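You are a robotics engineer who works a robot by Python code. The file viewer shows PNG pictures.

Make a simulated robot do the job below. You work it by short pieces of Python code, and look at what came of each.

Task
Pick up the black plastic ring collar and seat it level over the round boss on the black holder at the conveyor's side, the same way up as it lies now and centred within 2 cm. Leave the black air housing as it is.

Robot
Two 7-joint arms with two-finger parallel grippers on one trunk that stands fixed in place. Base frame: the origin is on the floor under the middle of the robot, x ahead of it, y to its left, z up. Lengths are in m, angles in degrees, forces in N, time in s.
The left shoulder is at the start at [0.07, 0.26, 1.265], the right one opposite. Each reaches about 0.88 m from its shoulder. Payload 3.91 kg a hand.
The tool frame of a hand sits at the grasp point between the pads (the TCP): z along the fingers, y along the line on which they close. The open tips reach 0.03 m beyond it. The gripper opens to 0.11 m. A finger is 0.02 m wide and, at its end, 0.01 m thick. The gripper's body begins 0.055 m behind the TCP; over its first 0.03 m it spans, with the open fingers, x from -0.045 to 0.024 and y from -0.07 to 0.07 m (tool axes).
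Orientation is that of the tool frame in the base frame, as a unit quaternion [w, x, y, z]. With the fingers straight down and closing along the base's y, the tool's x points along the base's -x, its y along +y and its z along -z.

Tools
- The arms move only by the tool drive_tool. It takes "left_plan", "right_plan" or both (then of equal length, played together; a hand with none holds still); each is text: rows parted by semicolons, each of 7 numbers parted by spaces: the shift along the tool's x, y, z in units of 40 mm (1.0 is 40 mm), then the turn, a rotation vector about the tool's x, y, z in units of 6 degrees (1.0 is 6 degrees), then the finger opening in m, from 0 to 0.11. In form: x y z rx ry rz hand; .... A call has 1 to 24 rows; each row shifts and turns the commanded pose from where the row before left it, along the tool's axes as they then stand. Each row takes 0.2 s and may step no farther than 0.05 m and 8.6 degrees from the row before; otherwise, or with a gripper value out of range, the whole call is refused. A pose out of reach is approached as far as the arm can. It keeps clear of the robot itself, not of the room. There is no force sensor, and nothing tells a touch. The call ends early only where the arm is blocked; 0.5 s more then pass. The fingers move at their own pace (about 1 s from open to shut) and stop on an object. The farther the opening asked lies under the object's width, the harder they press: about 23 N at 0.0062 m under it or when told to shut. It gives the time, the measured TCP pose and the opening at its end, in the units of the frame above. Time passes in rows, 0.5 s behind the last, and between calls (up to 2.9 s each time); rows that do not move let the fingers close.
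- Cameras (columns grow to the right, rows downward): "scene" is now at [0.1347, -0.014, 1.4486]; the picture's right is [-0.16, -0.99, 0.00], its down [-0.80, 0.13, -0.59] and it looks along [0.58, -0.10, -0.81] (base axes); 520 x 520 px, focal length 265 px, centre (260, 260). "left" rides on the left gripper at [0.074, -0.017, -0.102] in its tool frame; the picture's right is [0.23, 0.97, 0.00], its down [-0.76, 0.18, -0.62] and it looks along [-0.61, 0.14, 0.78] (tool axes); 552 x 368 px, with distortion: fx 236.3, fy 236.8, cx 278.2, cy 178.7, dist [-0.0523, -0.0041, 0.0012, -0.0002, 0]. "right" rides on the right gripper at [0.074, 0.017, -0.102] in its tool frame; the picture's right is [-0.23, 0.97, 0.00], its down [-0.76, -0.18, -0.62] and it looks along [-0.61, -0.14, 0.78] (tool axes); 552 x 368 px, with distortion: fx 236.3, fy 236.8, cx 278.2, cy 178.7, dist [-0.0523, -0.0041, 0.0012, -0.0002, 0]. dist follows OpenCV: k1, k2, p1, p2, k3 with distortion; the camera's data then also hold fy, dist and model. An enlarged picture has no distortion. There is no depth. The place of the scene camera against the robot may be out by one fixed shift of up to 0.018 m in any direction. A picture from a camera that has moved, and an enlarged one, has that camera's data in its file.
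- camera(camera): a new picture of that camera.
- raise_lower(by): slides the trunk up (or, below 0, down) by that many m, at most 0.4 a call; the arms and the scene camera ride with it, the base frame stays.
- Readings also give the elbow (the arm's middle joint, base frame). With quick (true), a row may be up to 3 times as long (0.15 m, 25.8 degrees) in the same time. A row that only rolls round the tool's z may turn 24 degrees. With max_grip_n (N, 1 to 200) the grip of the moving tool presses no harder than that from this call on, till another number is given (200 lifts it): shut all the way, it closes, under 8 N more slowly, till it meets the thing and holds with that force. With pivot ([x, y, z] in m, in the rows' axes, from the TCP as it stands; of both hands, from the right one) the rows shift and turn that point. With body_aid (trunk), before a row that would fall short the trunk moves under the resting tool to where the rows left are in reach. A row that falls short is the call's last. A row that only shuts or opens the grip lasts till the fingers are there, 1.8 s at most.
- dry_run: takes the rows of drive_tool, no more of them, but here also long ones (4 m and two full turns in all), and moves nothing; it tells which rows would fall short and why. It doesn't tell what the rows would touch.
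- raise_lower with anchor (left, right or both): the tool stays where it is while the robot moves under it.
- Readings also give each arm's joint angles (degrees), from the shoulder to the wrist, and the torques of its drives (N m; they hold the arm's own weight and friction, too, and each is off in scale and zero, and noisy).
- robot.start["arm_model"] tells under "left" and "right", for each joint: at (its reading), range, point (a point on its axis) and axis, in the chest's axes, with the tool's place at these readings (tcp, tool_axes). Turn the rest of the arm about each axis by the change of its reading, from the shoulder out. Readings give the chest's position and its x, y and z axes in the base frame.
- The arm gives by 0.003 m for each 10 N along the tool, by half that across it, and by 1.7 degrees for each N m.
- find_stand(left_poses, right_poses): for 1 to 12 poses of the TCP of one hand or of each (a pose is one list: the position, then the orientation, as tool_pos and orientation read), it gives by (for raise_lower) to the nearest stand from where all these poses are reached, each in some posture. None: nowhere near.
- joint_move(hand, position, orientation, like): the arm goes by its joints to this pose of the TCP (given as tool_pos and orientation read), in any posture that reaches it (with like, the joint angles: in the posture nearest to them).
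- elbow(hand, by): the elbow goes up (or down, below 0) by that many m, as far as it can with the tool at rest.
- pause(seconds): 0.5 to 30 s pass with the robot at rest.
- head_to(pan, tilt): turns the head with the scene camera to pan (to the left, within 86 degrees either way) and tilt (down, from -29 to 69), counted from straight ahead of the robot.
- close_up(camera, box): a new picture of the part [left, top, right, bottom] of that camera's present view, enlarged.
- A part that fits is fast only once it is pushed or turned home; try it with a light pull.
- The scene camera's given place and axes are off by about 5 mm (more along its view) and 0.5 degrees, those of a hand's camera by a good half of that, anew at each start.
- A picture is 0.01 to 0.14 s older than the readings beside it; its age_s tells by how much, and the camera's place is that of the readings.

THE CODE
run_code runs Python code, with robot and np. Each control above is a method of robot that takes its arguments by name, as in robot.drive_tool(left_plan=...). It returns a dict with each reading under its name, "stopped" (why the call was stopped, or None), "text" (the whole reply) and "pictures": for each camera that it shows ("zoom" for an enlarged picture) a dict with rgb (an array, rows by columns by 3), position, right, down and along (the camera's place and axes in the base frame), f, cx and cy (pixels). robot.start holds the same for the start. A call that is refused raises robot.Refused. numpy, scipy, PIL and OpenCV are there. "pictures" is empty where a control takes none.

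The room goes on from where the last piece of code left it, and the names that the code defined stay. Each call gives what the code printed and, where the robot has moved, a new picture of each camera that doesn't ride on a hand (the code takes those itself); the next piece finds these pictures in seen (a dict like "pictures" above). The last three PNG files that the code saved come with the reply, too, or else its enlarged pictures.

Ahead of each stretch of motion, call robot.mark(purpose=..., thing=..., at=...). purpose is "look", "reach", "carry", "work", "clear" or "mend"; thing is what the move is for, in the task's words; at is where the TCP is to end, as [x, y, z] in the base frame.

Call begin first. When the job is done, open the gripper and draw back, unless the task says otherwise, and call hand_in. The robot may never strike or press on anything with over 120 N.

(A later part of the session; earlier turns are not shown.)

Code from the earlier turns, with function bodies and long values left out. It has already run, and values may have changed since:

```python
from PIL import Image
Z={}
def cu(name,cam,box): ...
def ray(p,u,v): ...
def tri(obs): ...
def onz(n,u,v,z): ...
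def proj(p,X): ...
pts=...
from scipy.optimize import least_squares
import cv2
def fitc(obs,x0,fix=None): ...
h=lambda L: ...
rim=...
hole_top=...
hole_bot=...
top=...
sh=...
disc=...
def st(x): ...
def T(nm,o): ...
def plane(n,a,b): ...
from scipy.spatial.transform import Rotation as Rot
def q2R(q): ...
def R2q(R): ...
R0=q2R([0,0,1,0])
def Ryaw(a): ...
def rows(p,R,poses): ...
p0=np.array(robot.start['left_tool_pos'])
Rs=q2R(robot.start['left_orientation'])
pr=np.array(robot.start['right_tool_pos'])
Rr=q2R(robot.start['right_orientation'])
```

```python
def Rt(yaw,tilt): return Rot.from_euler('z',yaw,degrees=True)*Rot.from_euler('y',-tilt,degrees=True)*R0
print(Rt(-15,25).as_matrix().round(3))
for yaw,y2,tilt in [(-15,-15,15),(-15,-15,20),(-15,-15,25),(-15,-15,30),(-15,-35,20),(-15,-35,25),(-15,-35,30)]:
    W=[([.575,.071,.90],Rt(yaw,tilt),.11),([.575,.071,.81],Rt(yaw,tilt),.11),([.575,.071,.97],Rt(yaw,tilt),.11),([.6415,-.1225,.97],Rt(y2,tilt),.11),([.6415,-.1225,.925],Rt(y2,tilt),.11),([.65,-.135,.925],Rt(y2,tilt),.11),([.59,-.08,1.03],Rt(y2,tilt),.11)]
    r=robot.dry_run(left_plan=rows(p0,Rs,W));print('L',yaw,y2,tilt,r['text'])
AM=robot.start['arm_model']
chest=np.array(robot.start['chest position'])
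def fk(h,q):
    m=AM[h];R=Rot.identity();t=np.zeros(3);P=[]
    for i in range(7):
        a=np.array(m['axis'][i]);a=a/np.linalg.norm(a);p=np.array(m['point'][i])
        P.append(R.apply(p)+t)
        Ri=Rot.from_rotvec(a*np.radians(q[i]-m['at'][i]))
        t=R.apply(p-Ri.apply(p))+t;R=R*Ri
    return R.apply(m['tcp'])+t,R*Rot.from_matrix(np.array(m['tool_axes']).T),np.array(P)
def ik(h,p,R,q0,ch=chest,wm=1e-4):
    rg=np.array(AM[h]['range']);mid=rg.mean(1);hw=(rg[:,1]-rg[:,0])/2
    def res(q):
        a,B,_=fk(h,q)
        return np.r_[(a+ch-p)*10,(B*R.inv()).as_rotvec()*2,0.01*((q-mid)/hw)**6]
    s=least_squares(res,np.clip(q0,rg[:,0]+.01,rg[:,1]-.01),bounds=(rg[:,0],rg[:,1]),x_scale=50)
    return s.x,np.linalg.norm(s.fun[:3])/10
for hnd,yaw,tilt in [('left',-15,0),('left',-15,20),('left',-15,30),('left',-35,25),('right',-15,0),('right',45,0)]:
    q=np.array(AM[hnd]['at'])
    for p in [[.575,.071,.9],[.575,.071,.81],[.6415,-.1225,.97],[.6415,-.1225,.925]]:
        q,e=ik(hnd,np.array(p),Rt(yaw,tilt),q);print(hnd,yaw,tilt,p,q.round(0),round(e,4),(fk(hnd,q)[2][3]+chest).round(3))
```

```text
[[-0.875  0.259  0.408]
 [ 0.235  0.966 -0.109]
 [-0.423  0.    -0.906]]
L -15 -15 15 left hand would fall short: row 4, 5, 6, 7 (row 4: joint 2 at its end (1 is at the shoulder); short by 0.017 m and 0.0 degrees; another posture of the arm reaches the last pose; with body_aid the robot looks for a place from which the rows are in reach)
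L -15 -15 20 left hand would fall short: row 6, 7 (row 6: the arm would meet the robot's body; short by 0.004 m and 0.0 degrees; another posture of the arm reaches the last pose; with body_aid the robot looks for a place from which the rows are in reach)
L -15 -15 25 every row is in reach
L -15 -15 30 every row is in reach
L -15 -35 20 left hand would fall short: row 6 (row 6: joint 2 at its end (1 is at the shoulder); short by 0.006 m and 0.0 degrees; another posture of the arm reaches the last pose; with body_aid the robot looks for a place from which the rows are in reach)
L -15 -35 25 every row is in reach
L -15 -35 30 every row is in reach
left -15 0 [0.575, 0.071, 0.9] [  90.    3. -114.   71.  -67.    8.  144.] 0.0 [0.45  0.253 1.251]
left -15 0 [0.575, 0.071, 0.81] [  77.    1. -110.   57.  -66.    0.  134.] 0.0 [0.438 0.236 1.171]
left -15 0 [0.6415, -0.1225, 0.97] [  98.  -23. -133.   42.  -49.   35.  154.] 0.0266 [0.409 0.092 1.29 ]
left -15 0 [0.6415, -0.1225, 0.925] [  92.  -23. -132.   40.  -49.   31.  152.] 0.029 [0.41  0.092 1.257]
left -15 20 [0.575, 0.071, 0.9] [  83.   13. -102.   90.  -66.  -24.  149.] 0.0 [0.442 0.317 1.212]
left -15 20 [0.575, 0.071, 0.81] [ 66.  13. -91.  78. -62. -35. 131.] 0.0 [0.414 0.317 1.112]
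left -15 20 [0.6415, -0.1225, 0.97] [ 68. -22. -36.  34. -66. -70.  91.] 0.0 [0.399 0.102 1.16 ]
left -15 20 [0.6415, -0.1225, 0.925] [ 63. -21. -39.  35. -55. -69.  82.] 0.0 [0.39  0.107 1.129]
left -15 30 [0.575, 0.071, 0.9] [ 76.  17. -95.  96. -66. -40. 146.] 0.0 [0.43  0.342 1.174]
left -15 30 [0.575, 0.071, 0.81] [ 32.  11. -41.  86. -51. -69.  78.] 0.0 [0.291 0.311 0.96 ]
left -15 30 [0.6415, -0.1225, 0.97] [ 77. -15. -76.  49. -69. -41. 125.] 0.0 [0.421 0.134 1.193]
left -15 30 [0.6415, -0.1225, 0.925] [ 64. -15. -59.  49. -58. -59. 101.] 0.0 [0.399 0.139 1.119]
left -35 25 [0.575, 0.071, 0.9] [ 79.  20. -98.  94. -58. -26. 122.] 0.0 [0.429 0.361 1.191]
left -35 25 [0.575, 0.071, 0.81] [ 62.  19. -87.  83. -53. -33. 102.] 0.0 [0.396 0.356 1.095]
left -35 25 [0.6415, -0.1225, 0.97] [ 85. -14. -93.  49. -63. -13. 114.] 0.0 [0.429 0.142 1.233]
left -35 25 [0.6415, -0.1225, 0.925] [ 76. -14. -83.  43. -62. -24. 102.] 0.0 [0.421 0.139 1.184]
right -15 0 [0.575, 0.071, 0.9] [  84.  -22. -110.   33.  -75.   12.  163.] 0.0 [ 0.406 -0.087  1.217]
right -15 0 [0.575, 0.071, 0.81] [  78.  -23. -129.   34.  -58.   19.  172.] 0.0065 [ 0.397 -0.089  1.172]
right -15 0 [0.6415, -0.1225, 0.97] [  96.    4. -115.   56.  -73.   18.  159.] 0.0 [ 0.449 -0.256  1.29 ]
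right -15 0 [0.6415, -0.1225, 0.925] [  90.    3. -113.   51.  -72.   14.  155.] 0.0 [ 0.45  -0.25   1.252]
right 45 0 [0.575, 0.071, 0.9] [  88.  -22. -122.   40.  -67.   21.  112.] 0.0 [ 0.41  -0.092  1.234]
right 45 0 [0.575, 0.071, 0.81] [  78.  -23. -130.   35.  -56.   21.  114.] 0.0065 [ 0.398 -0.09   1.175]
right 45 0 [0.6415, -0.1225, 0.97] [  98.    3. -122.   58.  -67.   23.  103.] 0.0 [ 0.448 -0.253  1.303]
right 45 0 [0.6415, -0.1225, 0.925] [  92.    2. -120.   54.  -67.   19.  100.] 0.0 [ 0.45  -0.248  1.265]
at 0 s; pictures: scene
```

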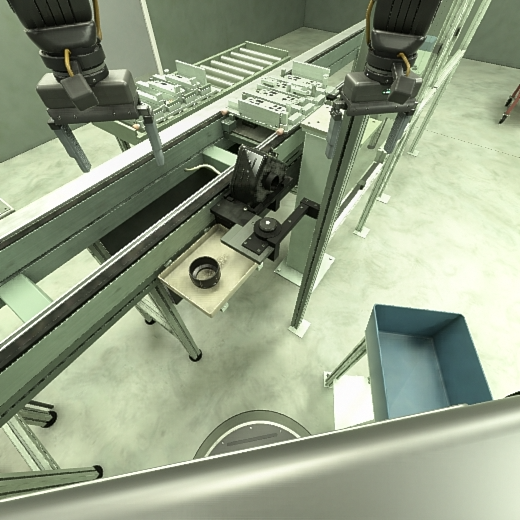

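```python
from scipy.spatial.transform import Slerp
def ease(n):
    u=np.arange(1,n+1)/n;return 3*u**2-2*u**3
def line(p,R,q,S,n,w):
    sl=Slerp([0,1],Rot.concatenate([R,S]))
    return [(np.array(p)+(np.array(q)-p)*u,sl(min(u,1.)),w) for u in ease(n)]
Rg=Rt(-15,30);fwd=np.array([np.cos(np.radians(-15)),np.sin(np.radians(-15)),0])
G=np.array([.575,.071,.816])-.006*fwd
pre=G-.04*fwd+np.array([0,0,.085])
W=line(p0,Rs,pre,Rg,11,.11)
plan=rows(p0,Rs,W)
d=robot.dry_run(left_plan=plan);print(d['text'])
if 'every row' in d['text']:
    robot.mark(purpose='reach',thing='black plastic ring collar',at=G.round(4).tolist())
    r=robot.drive_tool(left_plan=plan);print(r['text'])
    cp,cR=pre.copy(),Rg
    p=robot.camera(camera='left')['pictures']['left'];Z['L1']=p
    Image.fromarray(p['rgb']).resize((1104,736),Image.BICUBIC).save('L1.png')
    print(pre,R2q(Rg))
```

```text
every row is in reach
time: 2.6
left_tool_pos: [0.5311, 0.0849, 0.9009]
left_orientation: [0.257, 0.126, 0.958, -0.035]
left_width: 0.11
left_joint angles: [89.9, 14.4, -118.3, 108.5, -54.6, -37.9, 163.6]
left_joint torques: [18.04, 0.38, 7.91, 0.2, 0.31, -0.55, 0.13]
left_elbow: [0.4459, 0.3303, 1.2487]
right_tool_pos: [0.5657, -0.2829, 1.1761]
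right_orientation: [0.0, 0.0, 1.0, -0.001]
right_width: 0.11
right_joint angles: [123.1, 29.2, -115.7, 86.9, -83.6, 28.9, 142.8]
right_joint torques: [21.71, -2.09, 6.39, -3.65, -0.04, -0.01, 0.14]
right_elbow: [0.364, -0.4178, 1.4426]
left joints allow a turn about the tool's z of: [350.0, -10.0]
trunk travel left (down, up): [-0.775, 0.165]
chest position: [0.0006, 0.0008, 1.2645]
chest axes: [[1.0, 0.0, -0.0002], [0.0, 1.0, 0.0002], [0.0002, -0.0002, 1.0]]
head pan, tilt: [-9.4, 54.2]
[0.53056741 0.08290568 0.901     ] [np.float64(0.25660481229257065), np.float64(0.12607862007251908), np.float64(0.9576621969425486), np.float64(-0.03378266443126182)]
at 3 s; pictures: scene, L1.png
```

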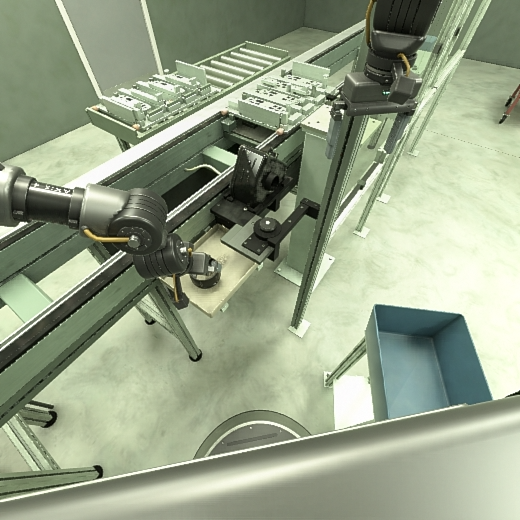

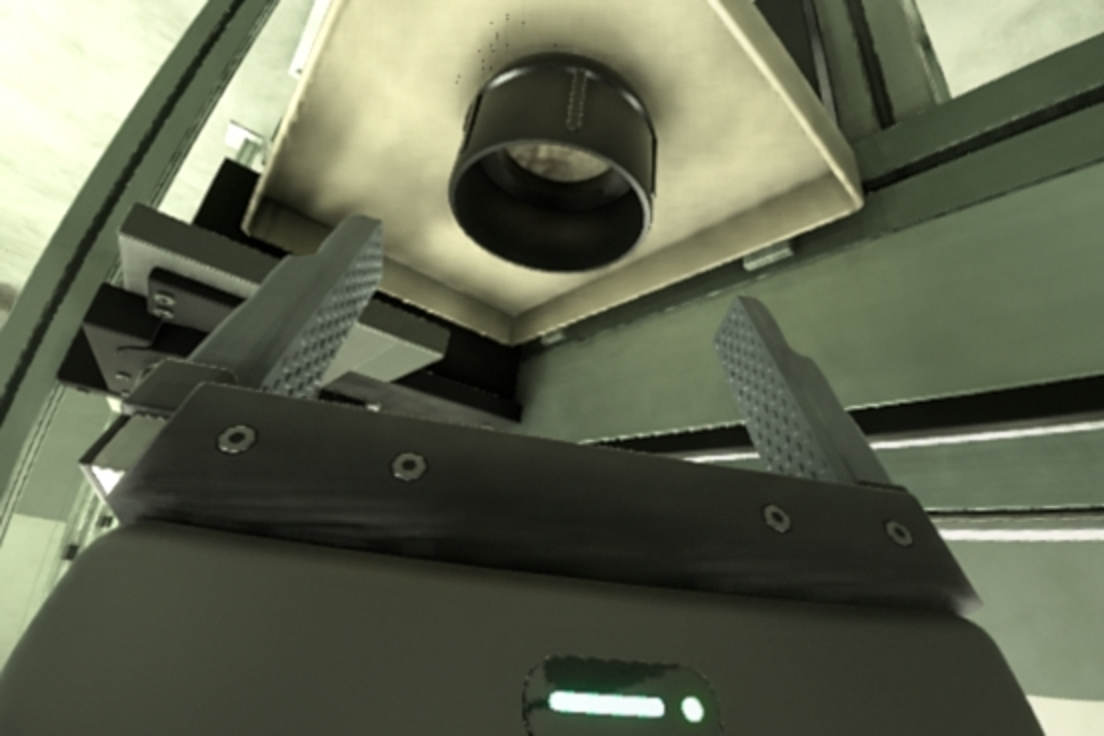

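```python
p=cu('l_ring_b','left',[205,15,350,145])
def circ(c,z,r,n=90):
    a=np.linspace(0,2*np.pi,n);return np.c_[c[0]+r*np.cos(a),c[1]+r*np.sin(a),np.full(n,z)]
def show(n,curves=(),g=.6,k=2,out=None):
    p=Z[n];im=(255*(p['rgb']/255.)**g).astype(np.uint8)
    im=cv2.resize(im,None,fx=k,fy=k,interpolation=cv2.INTER_CUBIC)
    for C,col in curves:
        for u,v in proj(p,C)*k: cv2.circle(im,(int(round(u)),int(round(v))),1,col,-1)
    Image.fromarray(im).save((out or n+'_o')+'.png')
show('l_ring_b',[(circ([.575,.071],.821,.0417),(255,0,0)),(circ([.575,.071],.773,.0435),(0,255,255))])
```

```text
l_ring_b (372, 552, 3) {'position': array([0.4155, 0.0992, 0.9526]), 'right': array([ 0.0646,  0.9911, -0.116 ]), 'down': array([0.3813, 0.083 , 0.9208]), 'along': array([ 0.9222, -0.1036, -0.3725]), 'f': 647.6, 'cx': 277.7, 'cy': 464.5, 'age_s': 0.043}
at 3 s; pictures: l_ring_b.png, l_ring_b_o.png
```

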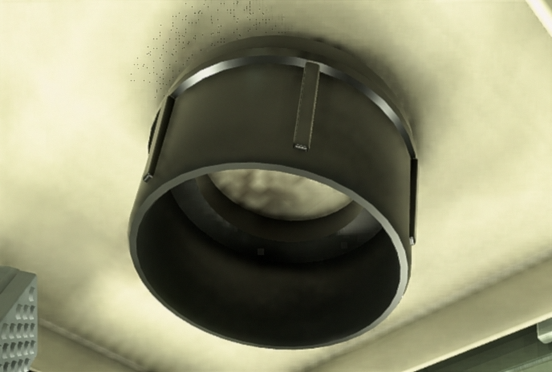

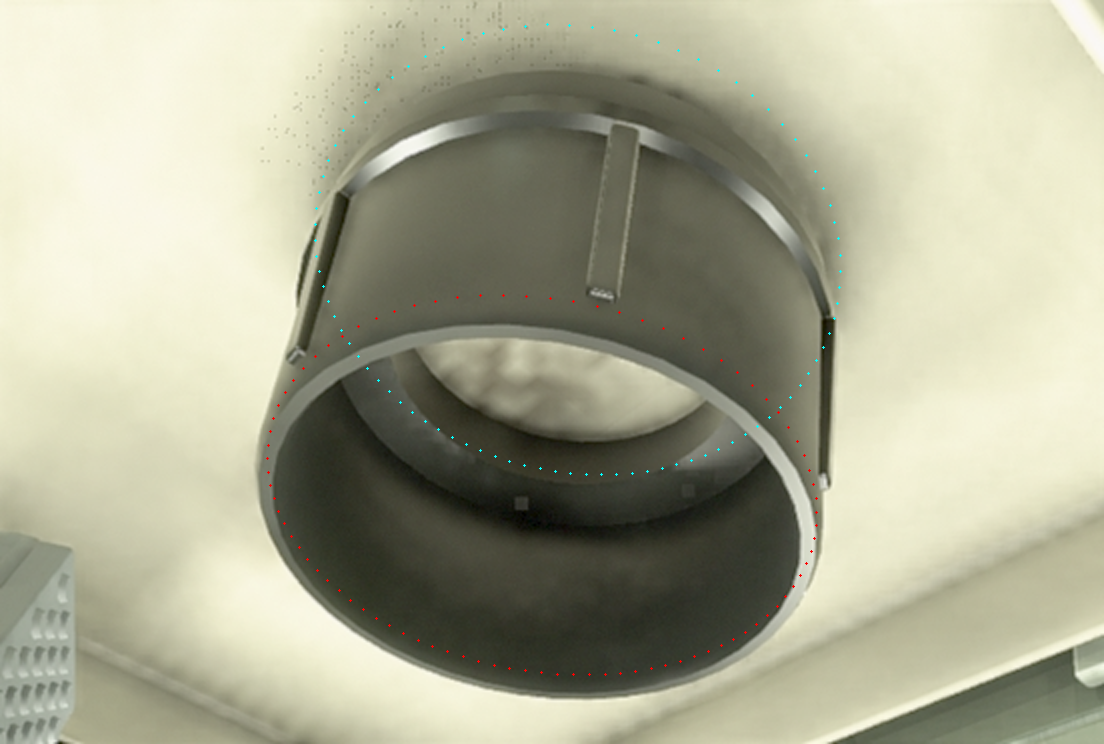

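```python
rim['l_ring_b']=h([(500,325),(257,468),(575,698),(817,545),(400,333),(650,355),(310,596),(740,654)])
print(fitc({k:rim[k] for k in ['l_ring','l_ring_b']},[.575,.07,.82,.042]))
print(fitc({k:rim[k] for k in ['l_ring_b']},[.575,.07,.82,.042],{3:.0417}))
hole_bot['l_ring_b']=h([(600,441),(418,350),(500,416),(700,408)])
hole_top['l_ring_b']=h([(600,484),(393,360),(480,455),(720,425)])
# bundle: each camera has a 6-dof error in its own axes
def cam_of(n): return {'s':0,'l':1,'r':2}[n[0].lower()]
def adj(n,E):
    p=Z[n];e=E[cam_of(n)];B=np.array([p['right'],p['down'],p['along']]).T
    B2=B@Rot.from_rotvec(e[3:]).as_matrix()
    q=dict(p);q['position']=p['position']+B@e[:3];q['right'],q['down'],q['along']=B2.T;return q
PT={k:[(n,)+uv for n,uv in zip(['s_boss','l_boss','r_boss'],v)] for k,v in pts.items()}
PT['s1']=[('s_house',15,324),('l_tray',131,342),('r_house',529,86)]
PT['s2']=[('s_house',131,341),('l_tray',38,293),('r_house',407,66)]
PT['s3']=[('s_house',376,335),('l_boss',53,273),('r_house',142,75)]
CI={'rim':(rim,'ring'),'htop':(hole_top,'ring'),'hbot':(hole_bot,'ring'),'top':(top,'boss'),'sh':(sh,'boss'),'disc':(disc,'boss')}
def bundle():
    pk=list(PT);ck=list(CI)
    init={'rim':(.821,.0417),'htop':(.783,.03),'hbot':(.774,.03),'top':(.904,.022),'sh':(.9,.0255),'disc':(.887,.04)}
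    x0=np.r_[np.zeros(18),np.ravel([tri(PT[k])[0] for k in pk]),[.575,.071,.6415,-.1225],np.ravel([init[k] for k in ck])]
    def un(x):
        E=x[:18].reshape(3,6);P=x[18:18+3*len(pk)].reshape(-1,3);o=18+3*len(pk)
        return E,P,{'ring':x[o:o+2],'boss':x[o+2:o+4]},x[o+4:].reshape(-1,2)
    def res(x):
        E,P,C,ZR=un(x);r=[];cams={}
        def cam(n):
            if n not in cams:cams[n]=adj(n,E)
            return cams[n]
        r+=list(E[0,:3]/.009)+list(E[0,3:]/.007)
        for i in (1,2): r+=list(E[i,:3]/.003)+list(E[i,3:]/.005)
        for k,X in zip(pk,P):
            for n,u,v in PT[k]:
                o,d=ray(cam(n),u,v);r+=list(np.cross(X-o,d)/.0006)
        for k,(z,rad) in zip(ck,ZR):
            ob,w=CI[k]
            for n,L in ob.items():
                for u,v in L:
                    o,d=ray(cam(n),u,v);q=o+d*(z-o[2])/d[2];r.append((np.hypot(*(q[:2]-C[w]))-rad)/.0007)
        return np.array(r)
    s=least_squares(res,x0,x_scale=.001);E,P,C,ZR=un(s.x)
    print('rms',np.sqrt(np.mean(s.fun**2)));print((E*1000).round(1))
    print({k:v.round(4) for k,v in C.items()});print(dict(zip(ck,ZR.round(4).tolist())));print(dict(zip(pk,P.round(4).tolist())))
    return E,dict(zip(pk,P)),C,dict(zip(ck,ZR))
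E,P3,C,ZR=bundle()
Z['lb_adj']=adj('l_ring_b',E)
show('lb_adj',[(circ(C['ring'],*ZR['rim']),(255,0,0)),(circ(C['ring'],ZR['hbot'][0],.0435),(0,255,255)),(circ(C['ring'],*ZR['hbot']),(0,255,0))])
```

```text
(array([0.5728, 0.0712, 0.8276, 0.0413]), array([ 0.2,  0.8,  0.5, -0.2, -1. , -0.2, -0.3,  0.3,  0.1,  0.3,  0.3,
       -0.3,  0.3, -0.8]))
(array([0.5744, 0.0707, 0.8264, 0.0417]), array([-0.3,  0. ,  0.1,  0.6,  0.2, -0.1,  0. , -0.5, -0. ]))
rms 0.6439243928887913
[[-1.   3.1  5.9  3.9  4.9 -2.2]
 [-0.5  1.4  0.7  1.2 -2.8 -0.4]
 [ 1.1 -2.   1.2  2.   8.5  0.9]]
{'ring': array([0.5741, 0.0701]), 'boss': array([ 0.6388, -0.1211])}
{'rim': [0.8284, 0.0413], 'htop': [0.7901, 0.0288], 'hbot': [0.7805, 0.0289], 'top': [0.9097, 0.022], 'sh': [0.9061, 0.0256], 'disc': [0.8925, 0.0396]}
{'boss': [0.6389, -0.1216, 0.9112], 'A': [0.6177, -0.0677, 0.8801], 'B': [0.6025, -0.0527, 0.8802], 'C': [0.5851, -0.1003, 0.88], 'D': [0.5704, -0.0853, 0.8798], 'arm': [0.6527, -0.1886, 0.8931], 'g': [0.6831, -0.0865, 0.8706], 's1': [0.7784, 0.0089, 0.8707], 's2': [0.7436, -0.0717, 0.874], 's3': [0.7019, -0.2376, 0.8931]}
at 3 s; pictures: lb_adj_o.png
```

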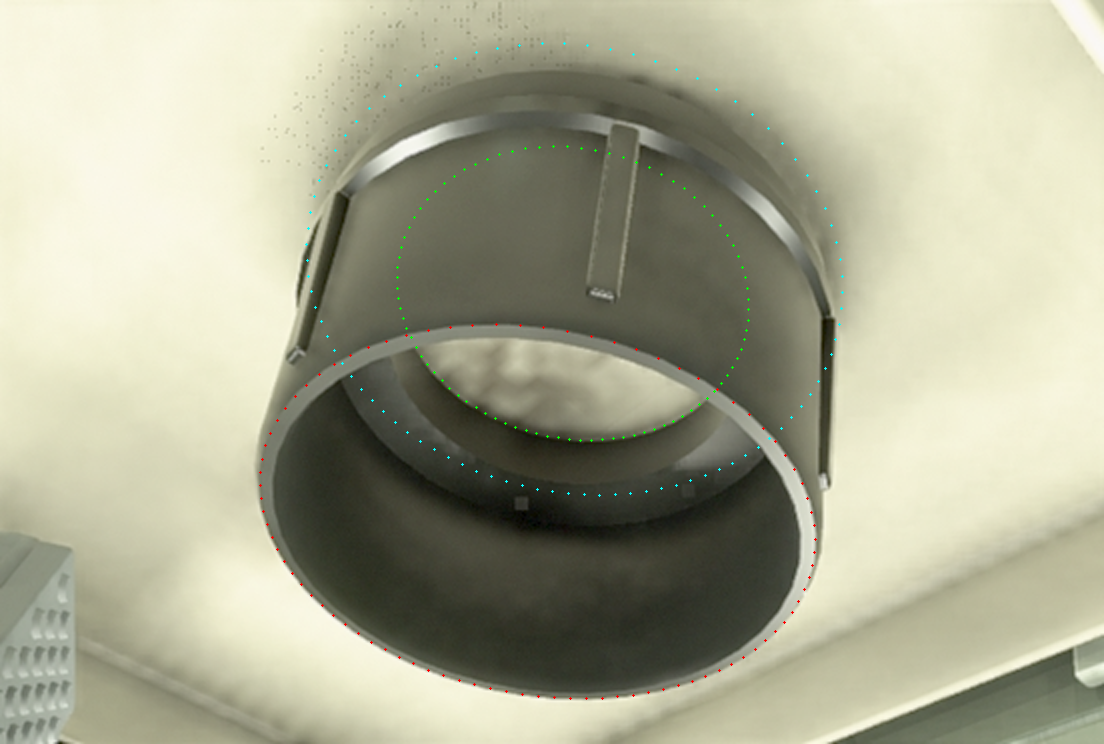

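```python
def oncyl(n,u,v,c,r):
    o,d=ray(Z[n],u,v);a=d[:2]@d[:2];b=2*d[:2]@(o[:2]-c);cc=(o[:2]-c)@(o[:2]-c)-r*r
    return o+d*(-b-np.sqrt(b*b-4*a*cc))/2/a
for uv,rr in [((560,127),.0413),((560,112),.0435),((560,95),.0435),((560,72),.04),((602,292),.0435)]:
    q=oncyl('lb_adj',uv[0]/2,uv[1]/2,C['ring'],rr);print(q.round(4),np.degrees(np.arctan2(*(q[:2]-C['ring'])[::-1])).round(1))
G=np.r_[C['ring'],.826]-.008*fwd
def tcp_for(c,zb,yaw):
    f=np.array([np.cos(np.radians(yaw)),np.sin(np.radians(yaw)),0]);return np.r_[c,zb+.826-.7805]-.008*f
for y2 in [-15,-25,-30]:
    W=[(G,Rg,.11),(G+[0,0,.14],Rg,.11),(tcp_for(C['boss'],.935,y2),Rt(y2,30),.11),(tcp_for(C['boss'],.8925,y2),Rt(y2,30),.11),(tcp_for(C['boss'],.8925,y2)+[-.06,.03,.12],Rt(y2,30),.11)]
    print(y2,robot.dry_run(left_plan=rows(cp,cR,W))['text'])
print(G)
```

```text
[0.5329 0.0725 0.7935] 176.8
[0.5307 0.0726 0.7937] 176.7
[0.5307 0.0723 0.7905] 177.2
[0.5342 0.0709 0.781 ] 178.9
[0.5321 0.0812 0.8234] 165.3
-15 every row is in reach
-25 every row is in reach
-30 every row is in reach
[0.56642259 0.07221852 0.826     ]
at 3 s; pictures: scene
```

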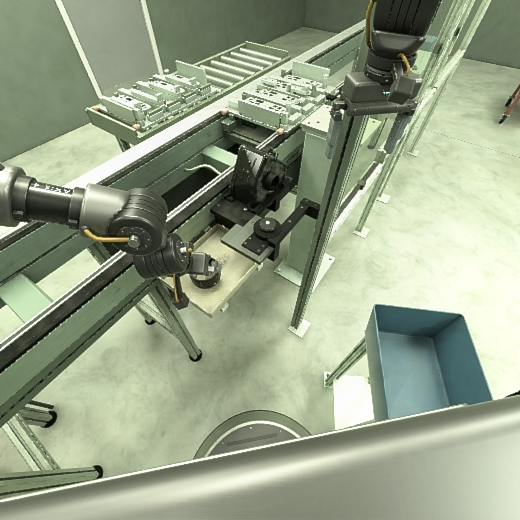

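```python
cp=np.array(r['left_tool_pos'])
W=line(cp,cR,G,Rg,6,.11)
robot.mark(purpose='reach',thing='black plastic ring collar',at=G.round(4).tolist())
r=robot.drive_tool(left_plan=rows(cp,cR,W));print(r['text'])
p=robot.camera(camera='left')['pictures']['left'];Z['L2']=p
Image.fromarray(p['rgb']).resize((1104,736),Image.BICUBIC).save('L2.png')
cu('l_g','left',[140,60,440,260]);Z['lg_adj']=adj('l_g',E)
show('lg_adj',[(circ(C['ring'],*ZR['rim']),(255,0,0)),(circ(C['ring'],.7937,.0435),(0,255,255))])
cu('r_g','right',[420,0,552,90])
```

```text
time: 4.3
left_tool_pos: [0.5646, 0.069, 0.8273]
left_orientation: [0.257, 0.126, 0.958, -0.034]
left_width: 0.11
left_joint angles: [78.9, 12.7, -116.5, 91.7, -44.8, -37.7, 146.4]
left_joint torques: [18.7, 0.14, 8.23, 0.1, 0.57, -0.5, 0.11]
left_elbow: [0.4379, 0.3173, 1.1803]
right_tool_pos: [0.5656, -0.2828, 1.1762]
right_orientation: [0.0, 0.0, 1.0, -0.001]
right_width: 0.11
right_joint angles: [123.1, 29.2, -115.7, 86.9, -83.6, 28.8, 142.9]
right_joint torques: [21.46, -3.02, 6.47, -3.74, 0.0, -0.08, 0.15]
right_elbow: [0.364, -0.4178, 1.4426]
left joints allow a turn about the tool's z of: [340.0, -190.0]
trunk travel left (down, up): [-0.775, 0.165]
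chest position: [0.0003, -0.001, 1.2654]
chest axes: [[1.0, 0.0, -0.0001], [0.0, 1.0, 0.0001], [0.0001, -0.0001, 1.0]]
head pan, tilt: [-9.4, 54.2]
l_g (372, 552, 3) {'position': array([0.4502, 0.0822, 0.8788]), 'right': array([ 0.0634,  0.9913, -0.1154]), 'down': array([0.3833, 0.0826, 0.9199]), 'along': array([ 0.9215, -0.1025, -0.3747]), 'f': 416.9, 'cx': 252.8, 'cy': 221.8, 'age_s': 0.028}
r_g (372, 552, 3) {'position': array([ 0.4932, -0.2669,  1.2795]), 'right': array([ 2.276e-01,  9.737e-01, -8.000e-04]), 'down': array([ 0.762 , -0.1776,  0.6227]), 'along': array([ 0.6063, -0.1425, -0.7824]), 'f': 675.3, 'cx': -417.4, 'cy': 633.4, 'age_s': 0.025}
at 4 s; pictures: scene, l_g.png, lg_adj_o.png, r_g.png
```

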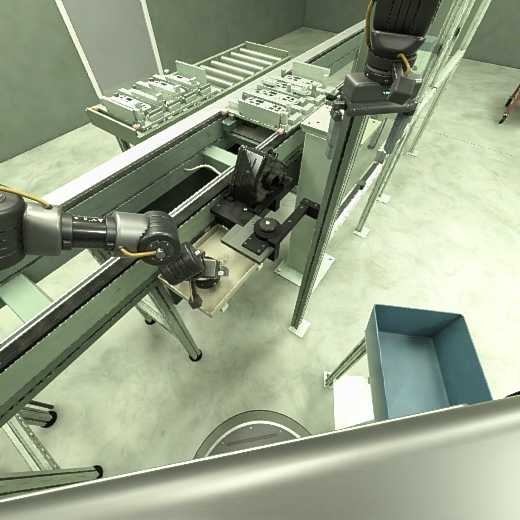

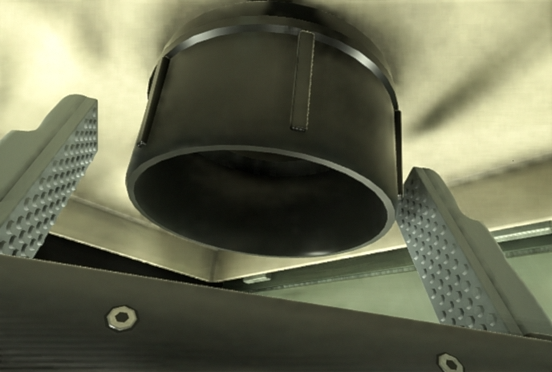

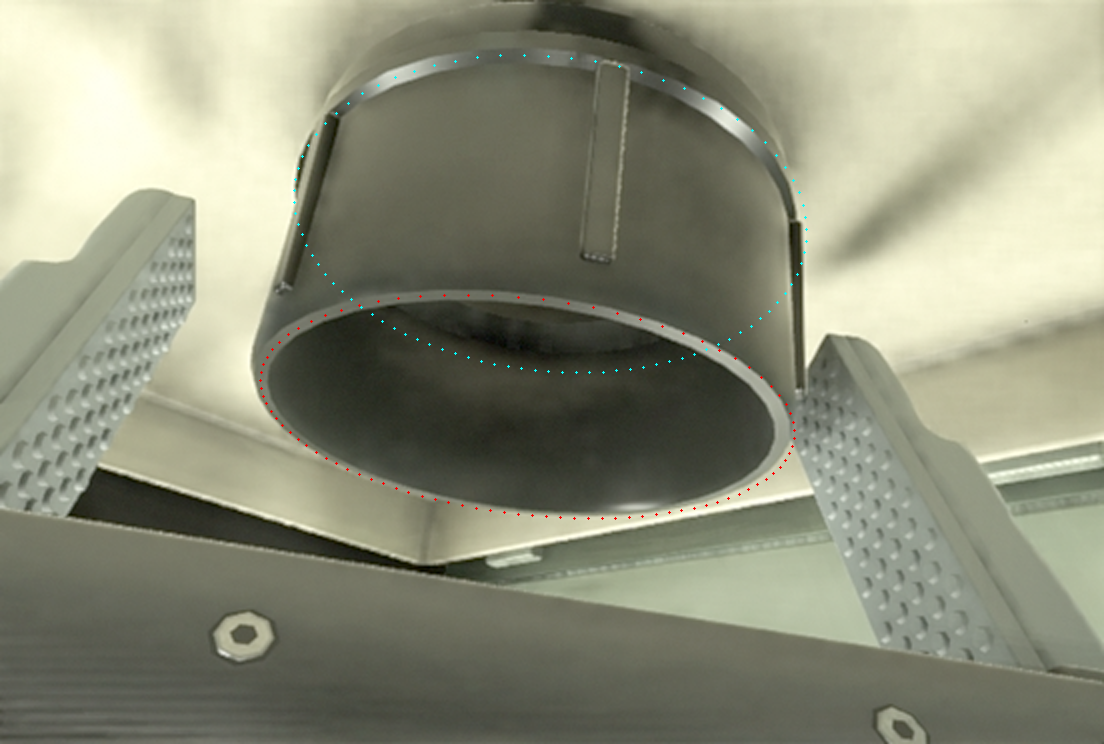

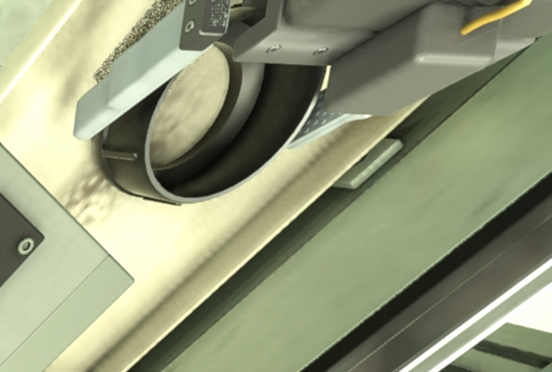

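```python
tp=np.array(r['left_tool_pos']);tR=q2R(r['left_orientation'])
rim_g=h([(470,290),(252,365),(600,514),(793,435),(340,306),(650,319),(330,455),(730,494)])
for n in ['l_g','lg_adj']:
    f=fitc({n:rim_g},[.575,.07,.828,.0413],{3:.0413});print(f,'tool',tR.inv().apply(f[0][:3]-tp).round(4))
    for uv,y in [((195,200),-.055),((195,297),-.055),((830,335),.055),((800,405),.055)]:
        o,d=ray(Z[n],uv[0]/2,uv[1]/2);o=tR.inv().apply(o-tp);d=tR.inv().apply(d)
        print('   at y',(o+d*(y-o[1])/d[1]).round(4),' at z .03',(o+d*(.03-o[2])/d[2]).round(4))
print('wanted',Rg.inv().apply(np.r_[C['ring'],.8284]-G).round(4))
```

```text
(array([0.573 , 0.0708, 0.8267, 0.0413]), array([-0.2,  1.1, -0.2,  0.1, -0.2, -0.4, -0.7,  0.5, -0. ])) tool [-0.0063  0.0039  0.0043]
   at y [ 0.0081 -0.055   0.0319]  at z .03 [ 0.009  -0.0545  0.03  ]
   at y [-0.0105 -0.055   0.0319]  at z .03 [-0.0093 -0.0545  0.03  ]
   at y [0.0121 0.055  0.0239]  at z .03 [0.0092 0.0585 0.03  ]
   at y [-0.0014  0.055   0.0213]  at z .03 [-0.0066  0.0601  0.03  ]
(array([0.5742, 0.0698, 0.8276, 0.0413]), array([-0.2,  1.1, -0.3,  0.2, -0.3, -0.4, -0.7,  0.5, -0. ])) tool [-0.008   0.0033  0.0043]
   at y [ 0.0077 -0.055   0.0293]  at z .03 [ 0.0074 -0.0552  0.03  ]
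   at y [-0.0105 -0.055   0.0293]  at z .03 [-0.0109 -0.0552  0.03  ]
   at y [0.01   0.055  0.0249]  at z .03 [0.0075 0.0579 0.03  ]
   at y [-0.0036  0.055   0.0223]  at z .03 [-0.0083  0.0595  0.03  ]
wanted [-0.0081  0.      0.0019]
at 4 s; pictures: none, as the robot has not moved
```

```python
robot.mark(purpose='reach',thing='black plastic ring collar',at=G.round(4).tolist())
r=robot.drive_tool(left_plan='0 0.055 0 0 0 0 0.098; 0 0 0 0 0 0 0.07',max_grip_n=22);print(r['text'])
cu('l_h','left',[140,60,440,260]);Z['lh_adj']=adj('l_h',E)
show('lh_adj',[(circ(C['ring'],*ZR['rim']),(255,0,0)),(circ(C['ring'],.7937,.0435),(0,255,255))])
```

```text
time: 5.1
left_tool_pos: [0.5658, 0.0719, 0.8272]
left_orientation: [0.257, 0.127, 0.958, -0.034]
left_width: 0.0843
left_joint angles: [78.9, 13.1, -116.6, 91.7, -44.4, -37.6, 145.9]
left_joint torques: [19.06, 0.71, 7.78, 0.53, 0.53, -0.46, 0.1]
left_elbow: [0.4332, 0.3177, 1.1823]
right_tool_pos: [0.5657, -0.2828, 1.1762]
right_orientation: [0.0, 0.0, 1.0, -0.001]
right_width: 0.11
right_joint angles: [123.0, 29.2, -115.7, 86.9, -83.6, 28.8, 142.9]
right_joint torques: [21.56, -2.67, 6.68, -3.76, -0.01, -0.1, 0.15]
right_elbow: [0.364, -0.4178, 1.4426]
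left joints allow a turn about the tool's z of: [340.0, -190.0]
trunk travel left (down, up): [-0.775, 0.165]
chest position: [0.0003, -0.001, 1.2654]
chest axes: [[1.0, 0.0, -0.0002], [0.0, 1.0, 0.0001], [0.0002, -0.0001, 1.0]]
head pan, tilt: [-9.4, 54.2]
l_h (372, 552, 3) {'position': array([0.4501, 0.0856, 0.8781]), 'right': array([ 0.0639,  0.9912, -0.116 ]), 'down': array([0.3825, 0.083 , 0.9202]), 'along': array([ 0.9218, -0.1032, -0.3739]), 'f': 416.9, 'cx': 252.8, 'cy': 221.8, 'age_s': 0.024}
at 5 s; pictures: scene, l_h.png, lh_adj_o.png
```

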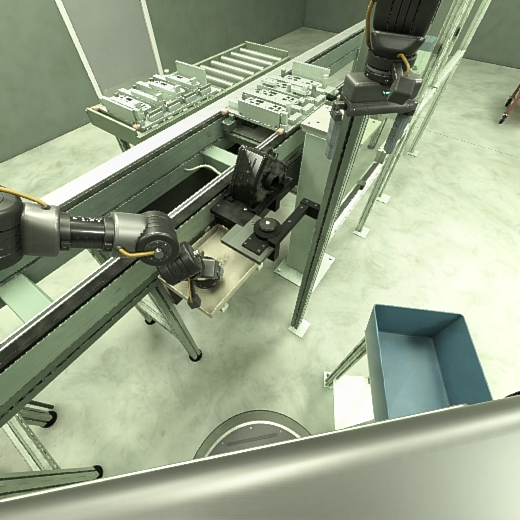

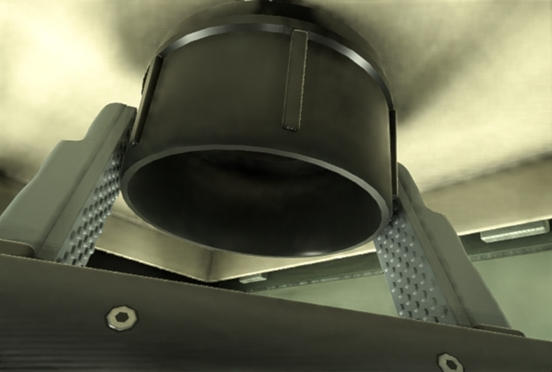

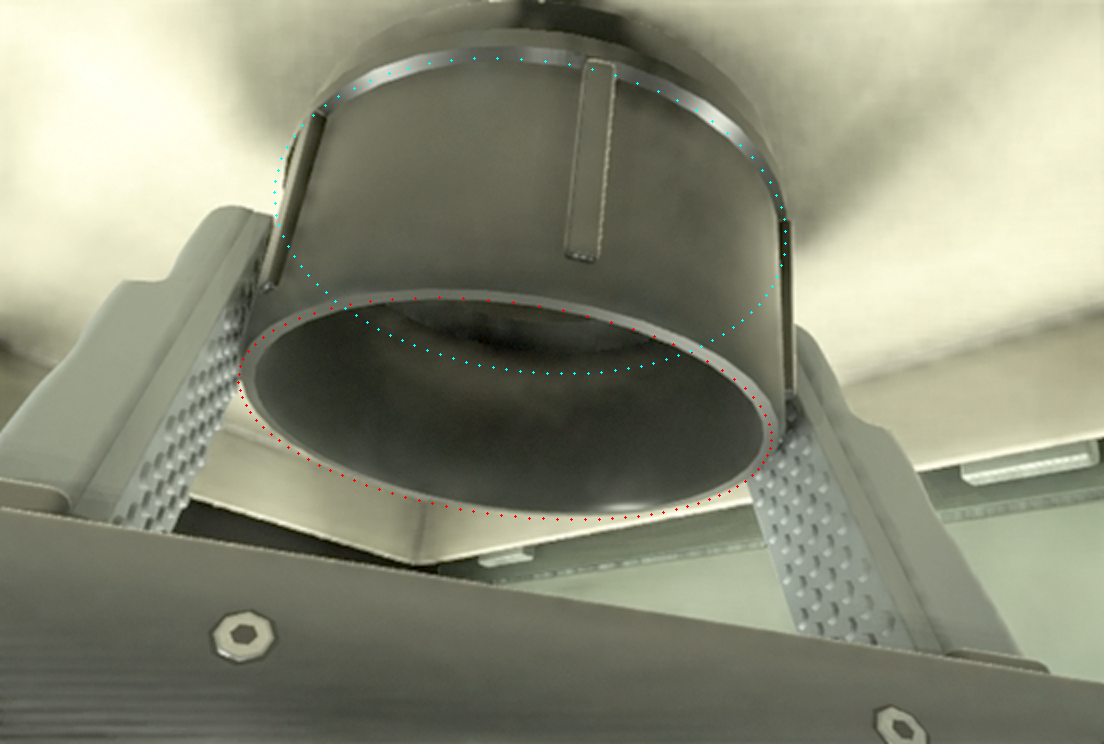

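```python
tp=np.array([.5655,.0716,.8272])  # mean of the readings at the grasp
Y2=-25;Rp=Rt(Y2,30)
off=Rg.inv().apply(np.r_[C['ring'],.7800]-tp);print('ring foot in tool',off.round(4))
def tcp_at(c,zb): return np.r_[c,zb]-Rp.apply(off)
H=tcp_at(C['boss'],.926)
B=[tp,tp+[0,0,.21],H+[-.015,.06,.05],H]
uu=np.linspace(0,1,400)[:,None]
cur=(1-uu)**3*B[0]+3*(1-uu)**2*uu*B[1]+3*(1-uu)*uu**2*B[2]+uu**3*B[3]
L=np.r_[0,np.cumsum(np.linalg.norm(np.diff(cur,axis=0),axis=1))]
W=[]
for e in ease(15):
    q=np.array([np.interp(e*L[-1],L,cur[:,i]) for i in range(3)])
    a=np.clip((e-.2)/.8,0,1);R=Rt(-15+(Y2+15)*a,30);W.append((q,R,.07))
    f=q+R.apply(off);print(st(f),np.hypot(*(f[:2]-C['boss'])).round(3))
plan=rows(tp,Rg,W)
d=robot.dry_run(left_plan=plan);print(d['text'])
ok=all((st(q+R.apply(off))[0]<.385 or (q+R.apply(off))[2]>.905) for q,R,w in W);print(ok)
if ok and 'every row' in d['text']:
    robot.mark(purpose='carry',thing='black plastic ring collar',at=tcp_at(C['boss'],.8925).round(4).tolist())
    r=robot.drive_tool(left_plan=plan);print(r['text'],H)
    cu('l_c','left',[140,0,440,260]);cu('r_c','right',[330,10,460,140]);cu('s_c','scene',[225,180,305,260])
```

```text
ring foot in tool [0.016  0.0008 0.0452]
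[0.3564 0.4556 0.7842] 0.202
[0.3566 0.4555 0.796 ] 0.202
[0.3576 0.455  0.8143] 0.2
[0.3602 0.4539 0.8377] 0.198
[0.3655 0.4514 0.8648] 0.192
[0.3751 0.447  0.8936] 0.181
[0.3906 0.4398 0.921 ] 0.164
[0.413  0.4294 0.9428] 0.139
[0.4402 0.4165 0.9549] 0.109
[0.4677 0.4031 0.957 ] 0.079
[0.4921 0.3908 0.9522] 0.051
[0.5118 0.3805 0.944 ] 0.029
[0.5259 0.3727 0.9353] 0.013
[0.5344 0.3678 0.9286] 0.003
[0.5373 0.3661 0.926 ] 0.0
every row is in reach
True
time: 8.6
left_tool_pos: [0.6301, -0.1168, 0.9716]
left_orientation: [0.252, 0.21, 0.943, -0.055]
left_width: 0.0842
left_joint angles: [91.3, -12.2, -107.7, 62.9, -55.7, -14.2, 140.3]
left_joint torques: [20.59, 0.69, 7.56, -3.51, 0.68, -0.43, 0.07]
left_elbow: [0.4341, 0.1515, 1.2649]
right_tool_pos: [0.5657, -0.283, 1.1761]
right_orientation: [0.0, 0.0, 1.0, -0.001]
right_width: 0.11
right_joint angles: [123.0, 29.2, -115.6, 87.0, -83.5, 28.7, 142.9]
right_joint torques: [21.42, -2.62, 6.67, -3.75, 0.01, -0.04, 0.15]
right_elbow: [0.364, -0.4178, 1.4426]
left joints allow a turn about the tool's z of: [130.0, -110.0]
trunk travel left (down, up): [-0.775, 0.165]
chest position: [0.0005, -0.0004, 1.2669]
chest axes: [[1.0, 0.0, -0.0002], [0.0, 1.0, 0.0003], [0.0002, -0.0003, 1.0]]
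head pan, tilt: [-9.4, 54.2] [ 0.63050869 -0.11813057  0.9732    ]
l_c (372, 552, 3) {'position': array([ 0.5197, -0.0848,  1.0237]), 'right': array([ 0.2326,  0.966 , -0.1132]), 'down': array([0.3917, 0.0134, 0.92  ]), 'along': array([ 0.8902, -0.2584, -0.3753]), 'f': 318.5, 'cx': 257.5, 'cy': 259.2, 'age_s': 0.041}
r_c (372, 552, 3) {'position': array([ 0.4933, -0.2671,  1.2794]), 'right': array([ 2.276e-01,  9.737e-01, -8.000e-04]), 'down': array([ 0.7621, -0.1776,  0.6226]), 'along': array([ 0.6062, -0.1424, -0.7825]), 'f': 611.5, 'cx': -46.2, 'cy': 472.7, 'age_s': 0.037}
s_c (520, 520, 3) {'position': array([ 0.1348, -0.0143,  1.4502]), 'right': array([-1.633e-01, -9.866e-01, -2.000e-04]), 'down': array([-0.8   ,  0.1326, -0.5852]), 'along': array([ 0.5773, -0.0954, -0.8109]), 'f': 1722.2, 'cx': 227.5, 'cy': 520.0, 'age_s': 0.024}
at 9 s; pictures: scene, l_c.png, r_c.png, s_c.png
```

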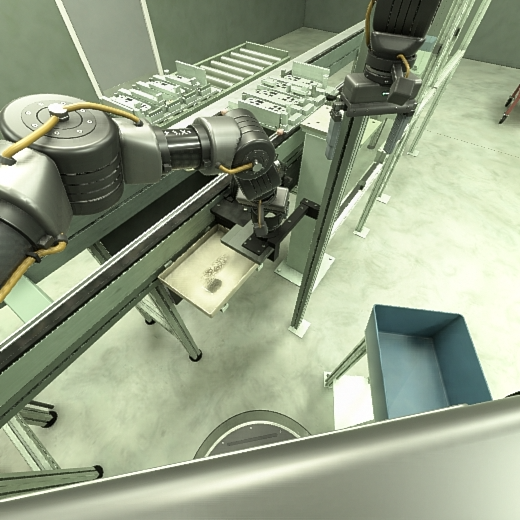

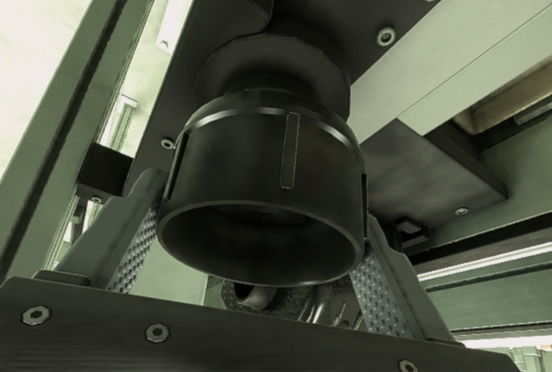

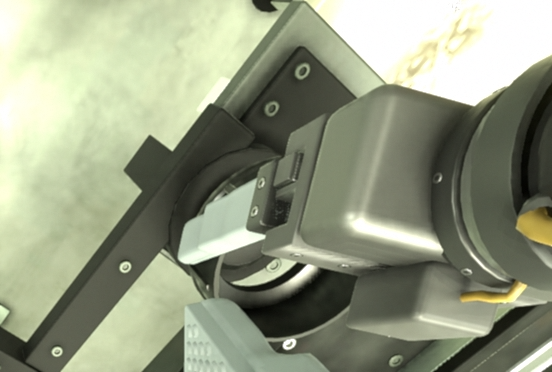

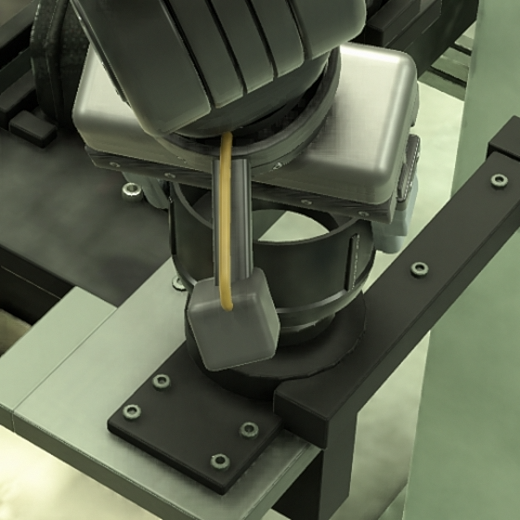

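```python
tp=np.array(r['left_tool_pos']);tR=q2R(r['left_orientation'])
ft=tp+tR.apply(off);print(ft)
def dots(names): return (np.array([P3[k] for k in names]),(255,255,0))
for n in ['l_c','s_c','r_c']:
    Z[n+'a']=adj(n,E)
    show(n+'a',[(circ(ft,ft[2]+.0484,.0413),(255,0,0)),(circ(ft,ft[2]+.0137,.0435),(0,255,255)),(circ(C['boss'],*ZR['disc']),(0,255,0)),(circ(C['boss'],ZR['disc'][0],.0256),(255,0,255)),dots(P3)],g=.45)
```

```text
[ 0.63832745 -0.1196167   0.92438617]
at 9 s; pictures: l_ca_o.png, s_ca_o.png, r_ca_o.png
```

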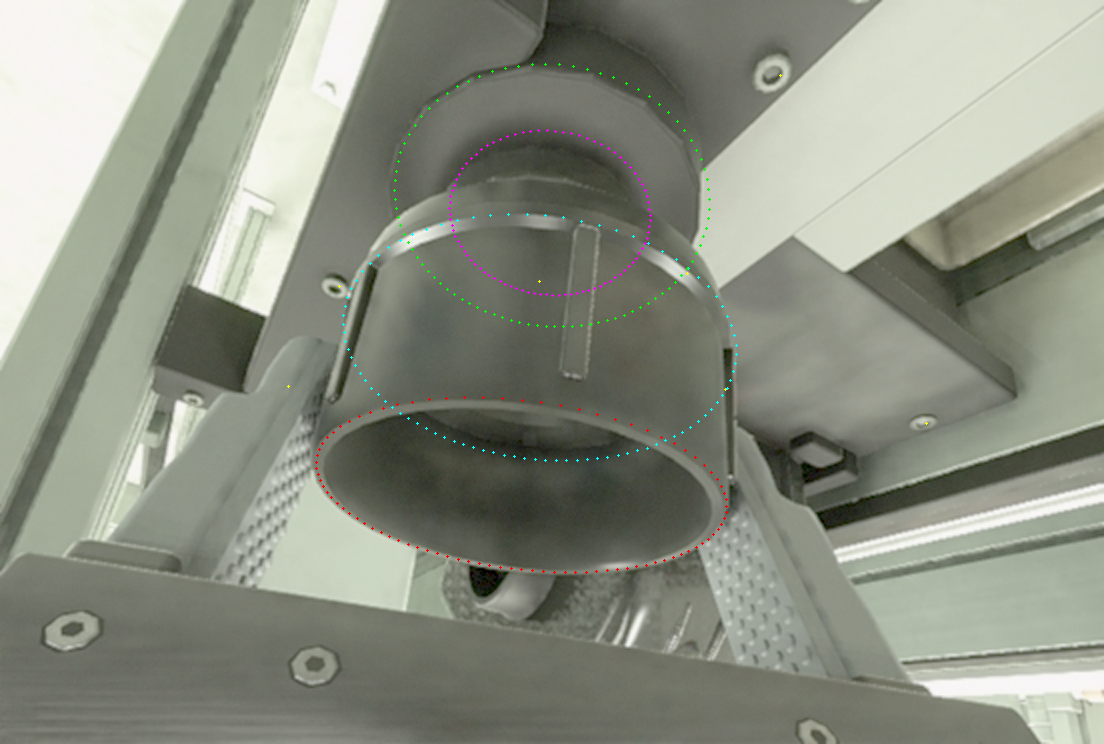

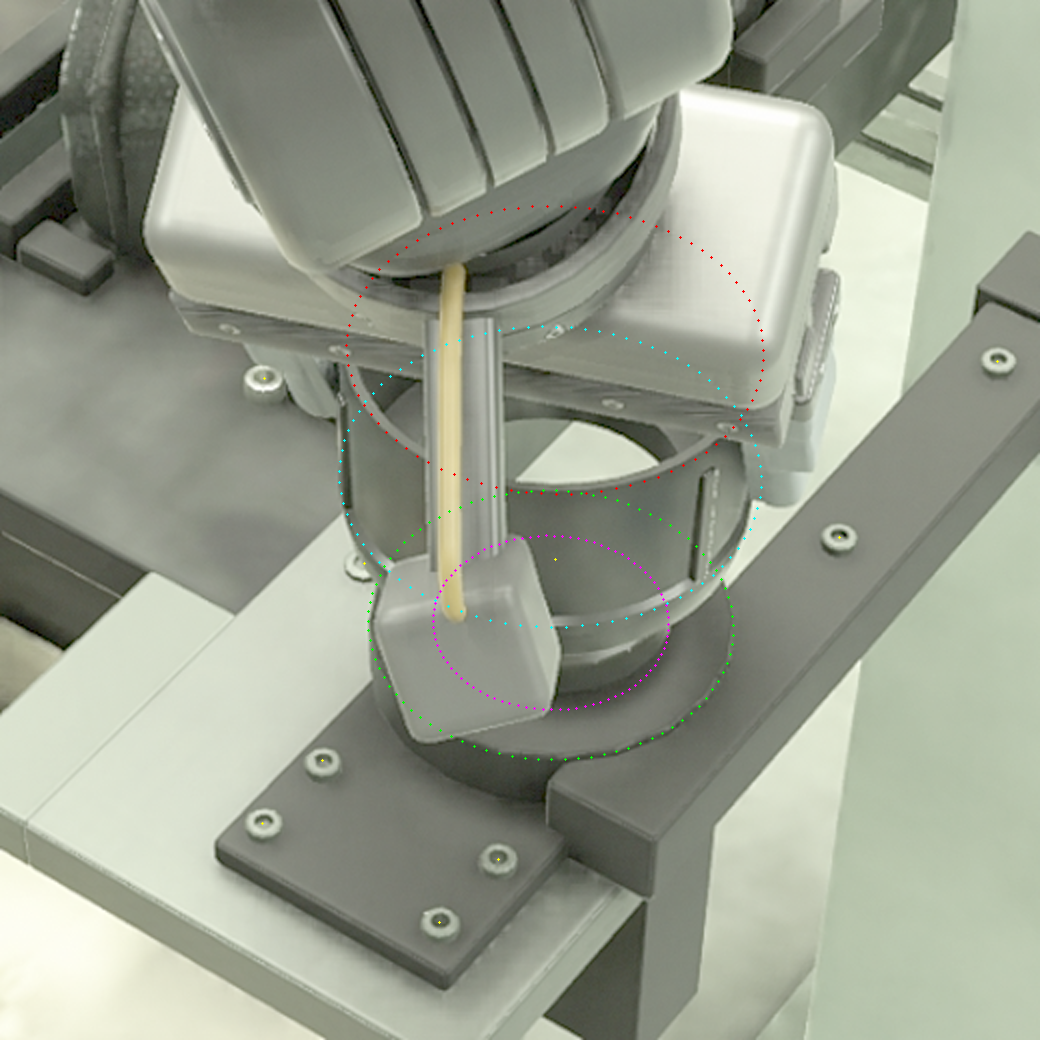

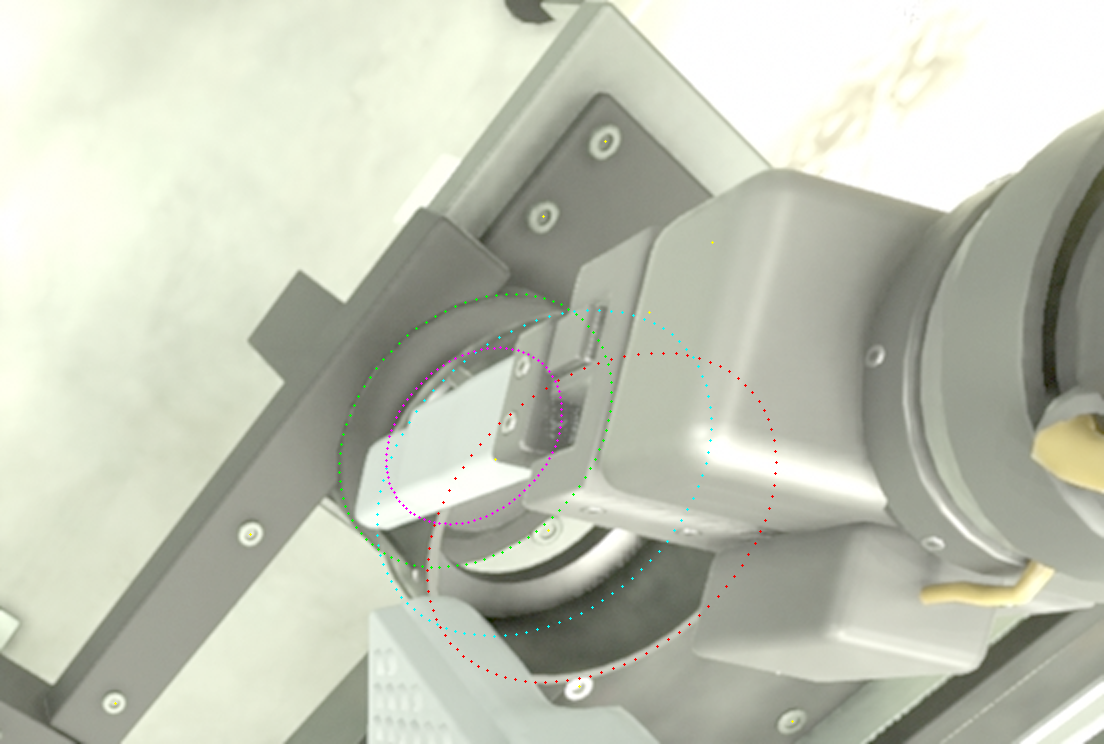

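```python
# left camera: translate so the known screws and seat edge fit, then fit the ring
base=Z['l_ca']
scr={'A':(772,73),'arm':(335,286),'s1':(923,423)}
edge=h([(390,178),(425,106),(470,75),(530,66),(590,76),(648,104),(686,148),(701,190)])
def sh_cam(t):
    q=dict(base);q['position']=base['position']+t;return q
def res(t):
    q=sh_cam(t);o=[]
    for k,uv in scr.items():
        a,d=ray(q,uv[0]/2,uv[1]/2);o+=list(np.cross(P3[k]-a,d))
    for u,v in edge:
        a,d=ray(q,u,v);x=a+d*(ZR['disc'][0]-a[2])/d[2];o.append(np.hypot(*(x[:2]-C['boss']))-ZR['disc'][1])
    return np.array(o)*1000
s=least_squares(res,np.zeros(3),x_scale=.001);print('cam shift',s.x.round(4),s.fun.round(1))
Z['l_cb']=sh_cam(s.x)
rimL=h([(315,466),(345,424),(480,399),(600,415),(690,456),(727,510),(680,556),(560,573),(400,542)])
print('left',fitc({'l_cb':rimL},[.638,-.12,.972,.0413],{3:.0413}))
rimS=h([(349,375),(385,430),(530,491),(620,487),(700,455)])
rimR=h([(430,530),(428,580),(560,682),(630,668),(690,630)])
print('all',fitc({'l_cb':rimL,'s_ca':rimS,'r_ca':rimR},[.638,-.12,.972,.0413],{3:.0413}))
print('scene+right',fitc({'s_ca':rimS,'r_ca':rimR},[.638,-.12,.972,.0413],{3:.0413}))
print(C['boss'],ZR['disc'])
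```

```text
cam shift [-0.      0.0016  0.0001] [-0.   0.6  0.1  0.1  0.1  0.   0.2  0.1  0.5 -0.3 -0.   0.4 -0.2 -0.6
 -0.3 -0.3 -0.1]
left (array([ 0.638 , -0.118 ,  0.9733,  0.0413]), array([ 0. , -0. , -0.1,  0.2, -0.2,  0.1,  0. , -0. ,  0. , -0. ]))
all (array([ 0.6388, -0.1188,  0.9729,  0.0413]), array([-0.2, -0.1,  0.2,  0.8,  0.6,  1. ,  0.8,  0.4, -0.1, -0.5, -0.5,
        0.1,  0.6,  0.9,  1.7,  0.6, -0.1,  1.3,  0.8,  0.1]))
scene+right (array([ 0.6394, -0.1194,  0.9724,  0.0413]), array([ 0. , -0. ,  0.2,  0.6,  0.7,  1.1, -0.2, -0.5,  1.3,  1.2,  0. ]))
[ 0.63877513 -0.1210626 ] [0.89245293 0.03962652]
at 9 s; pictures: none, as the robot has not moved
```

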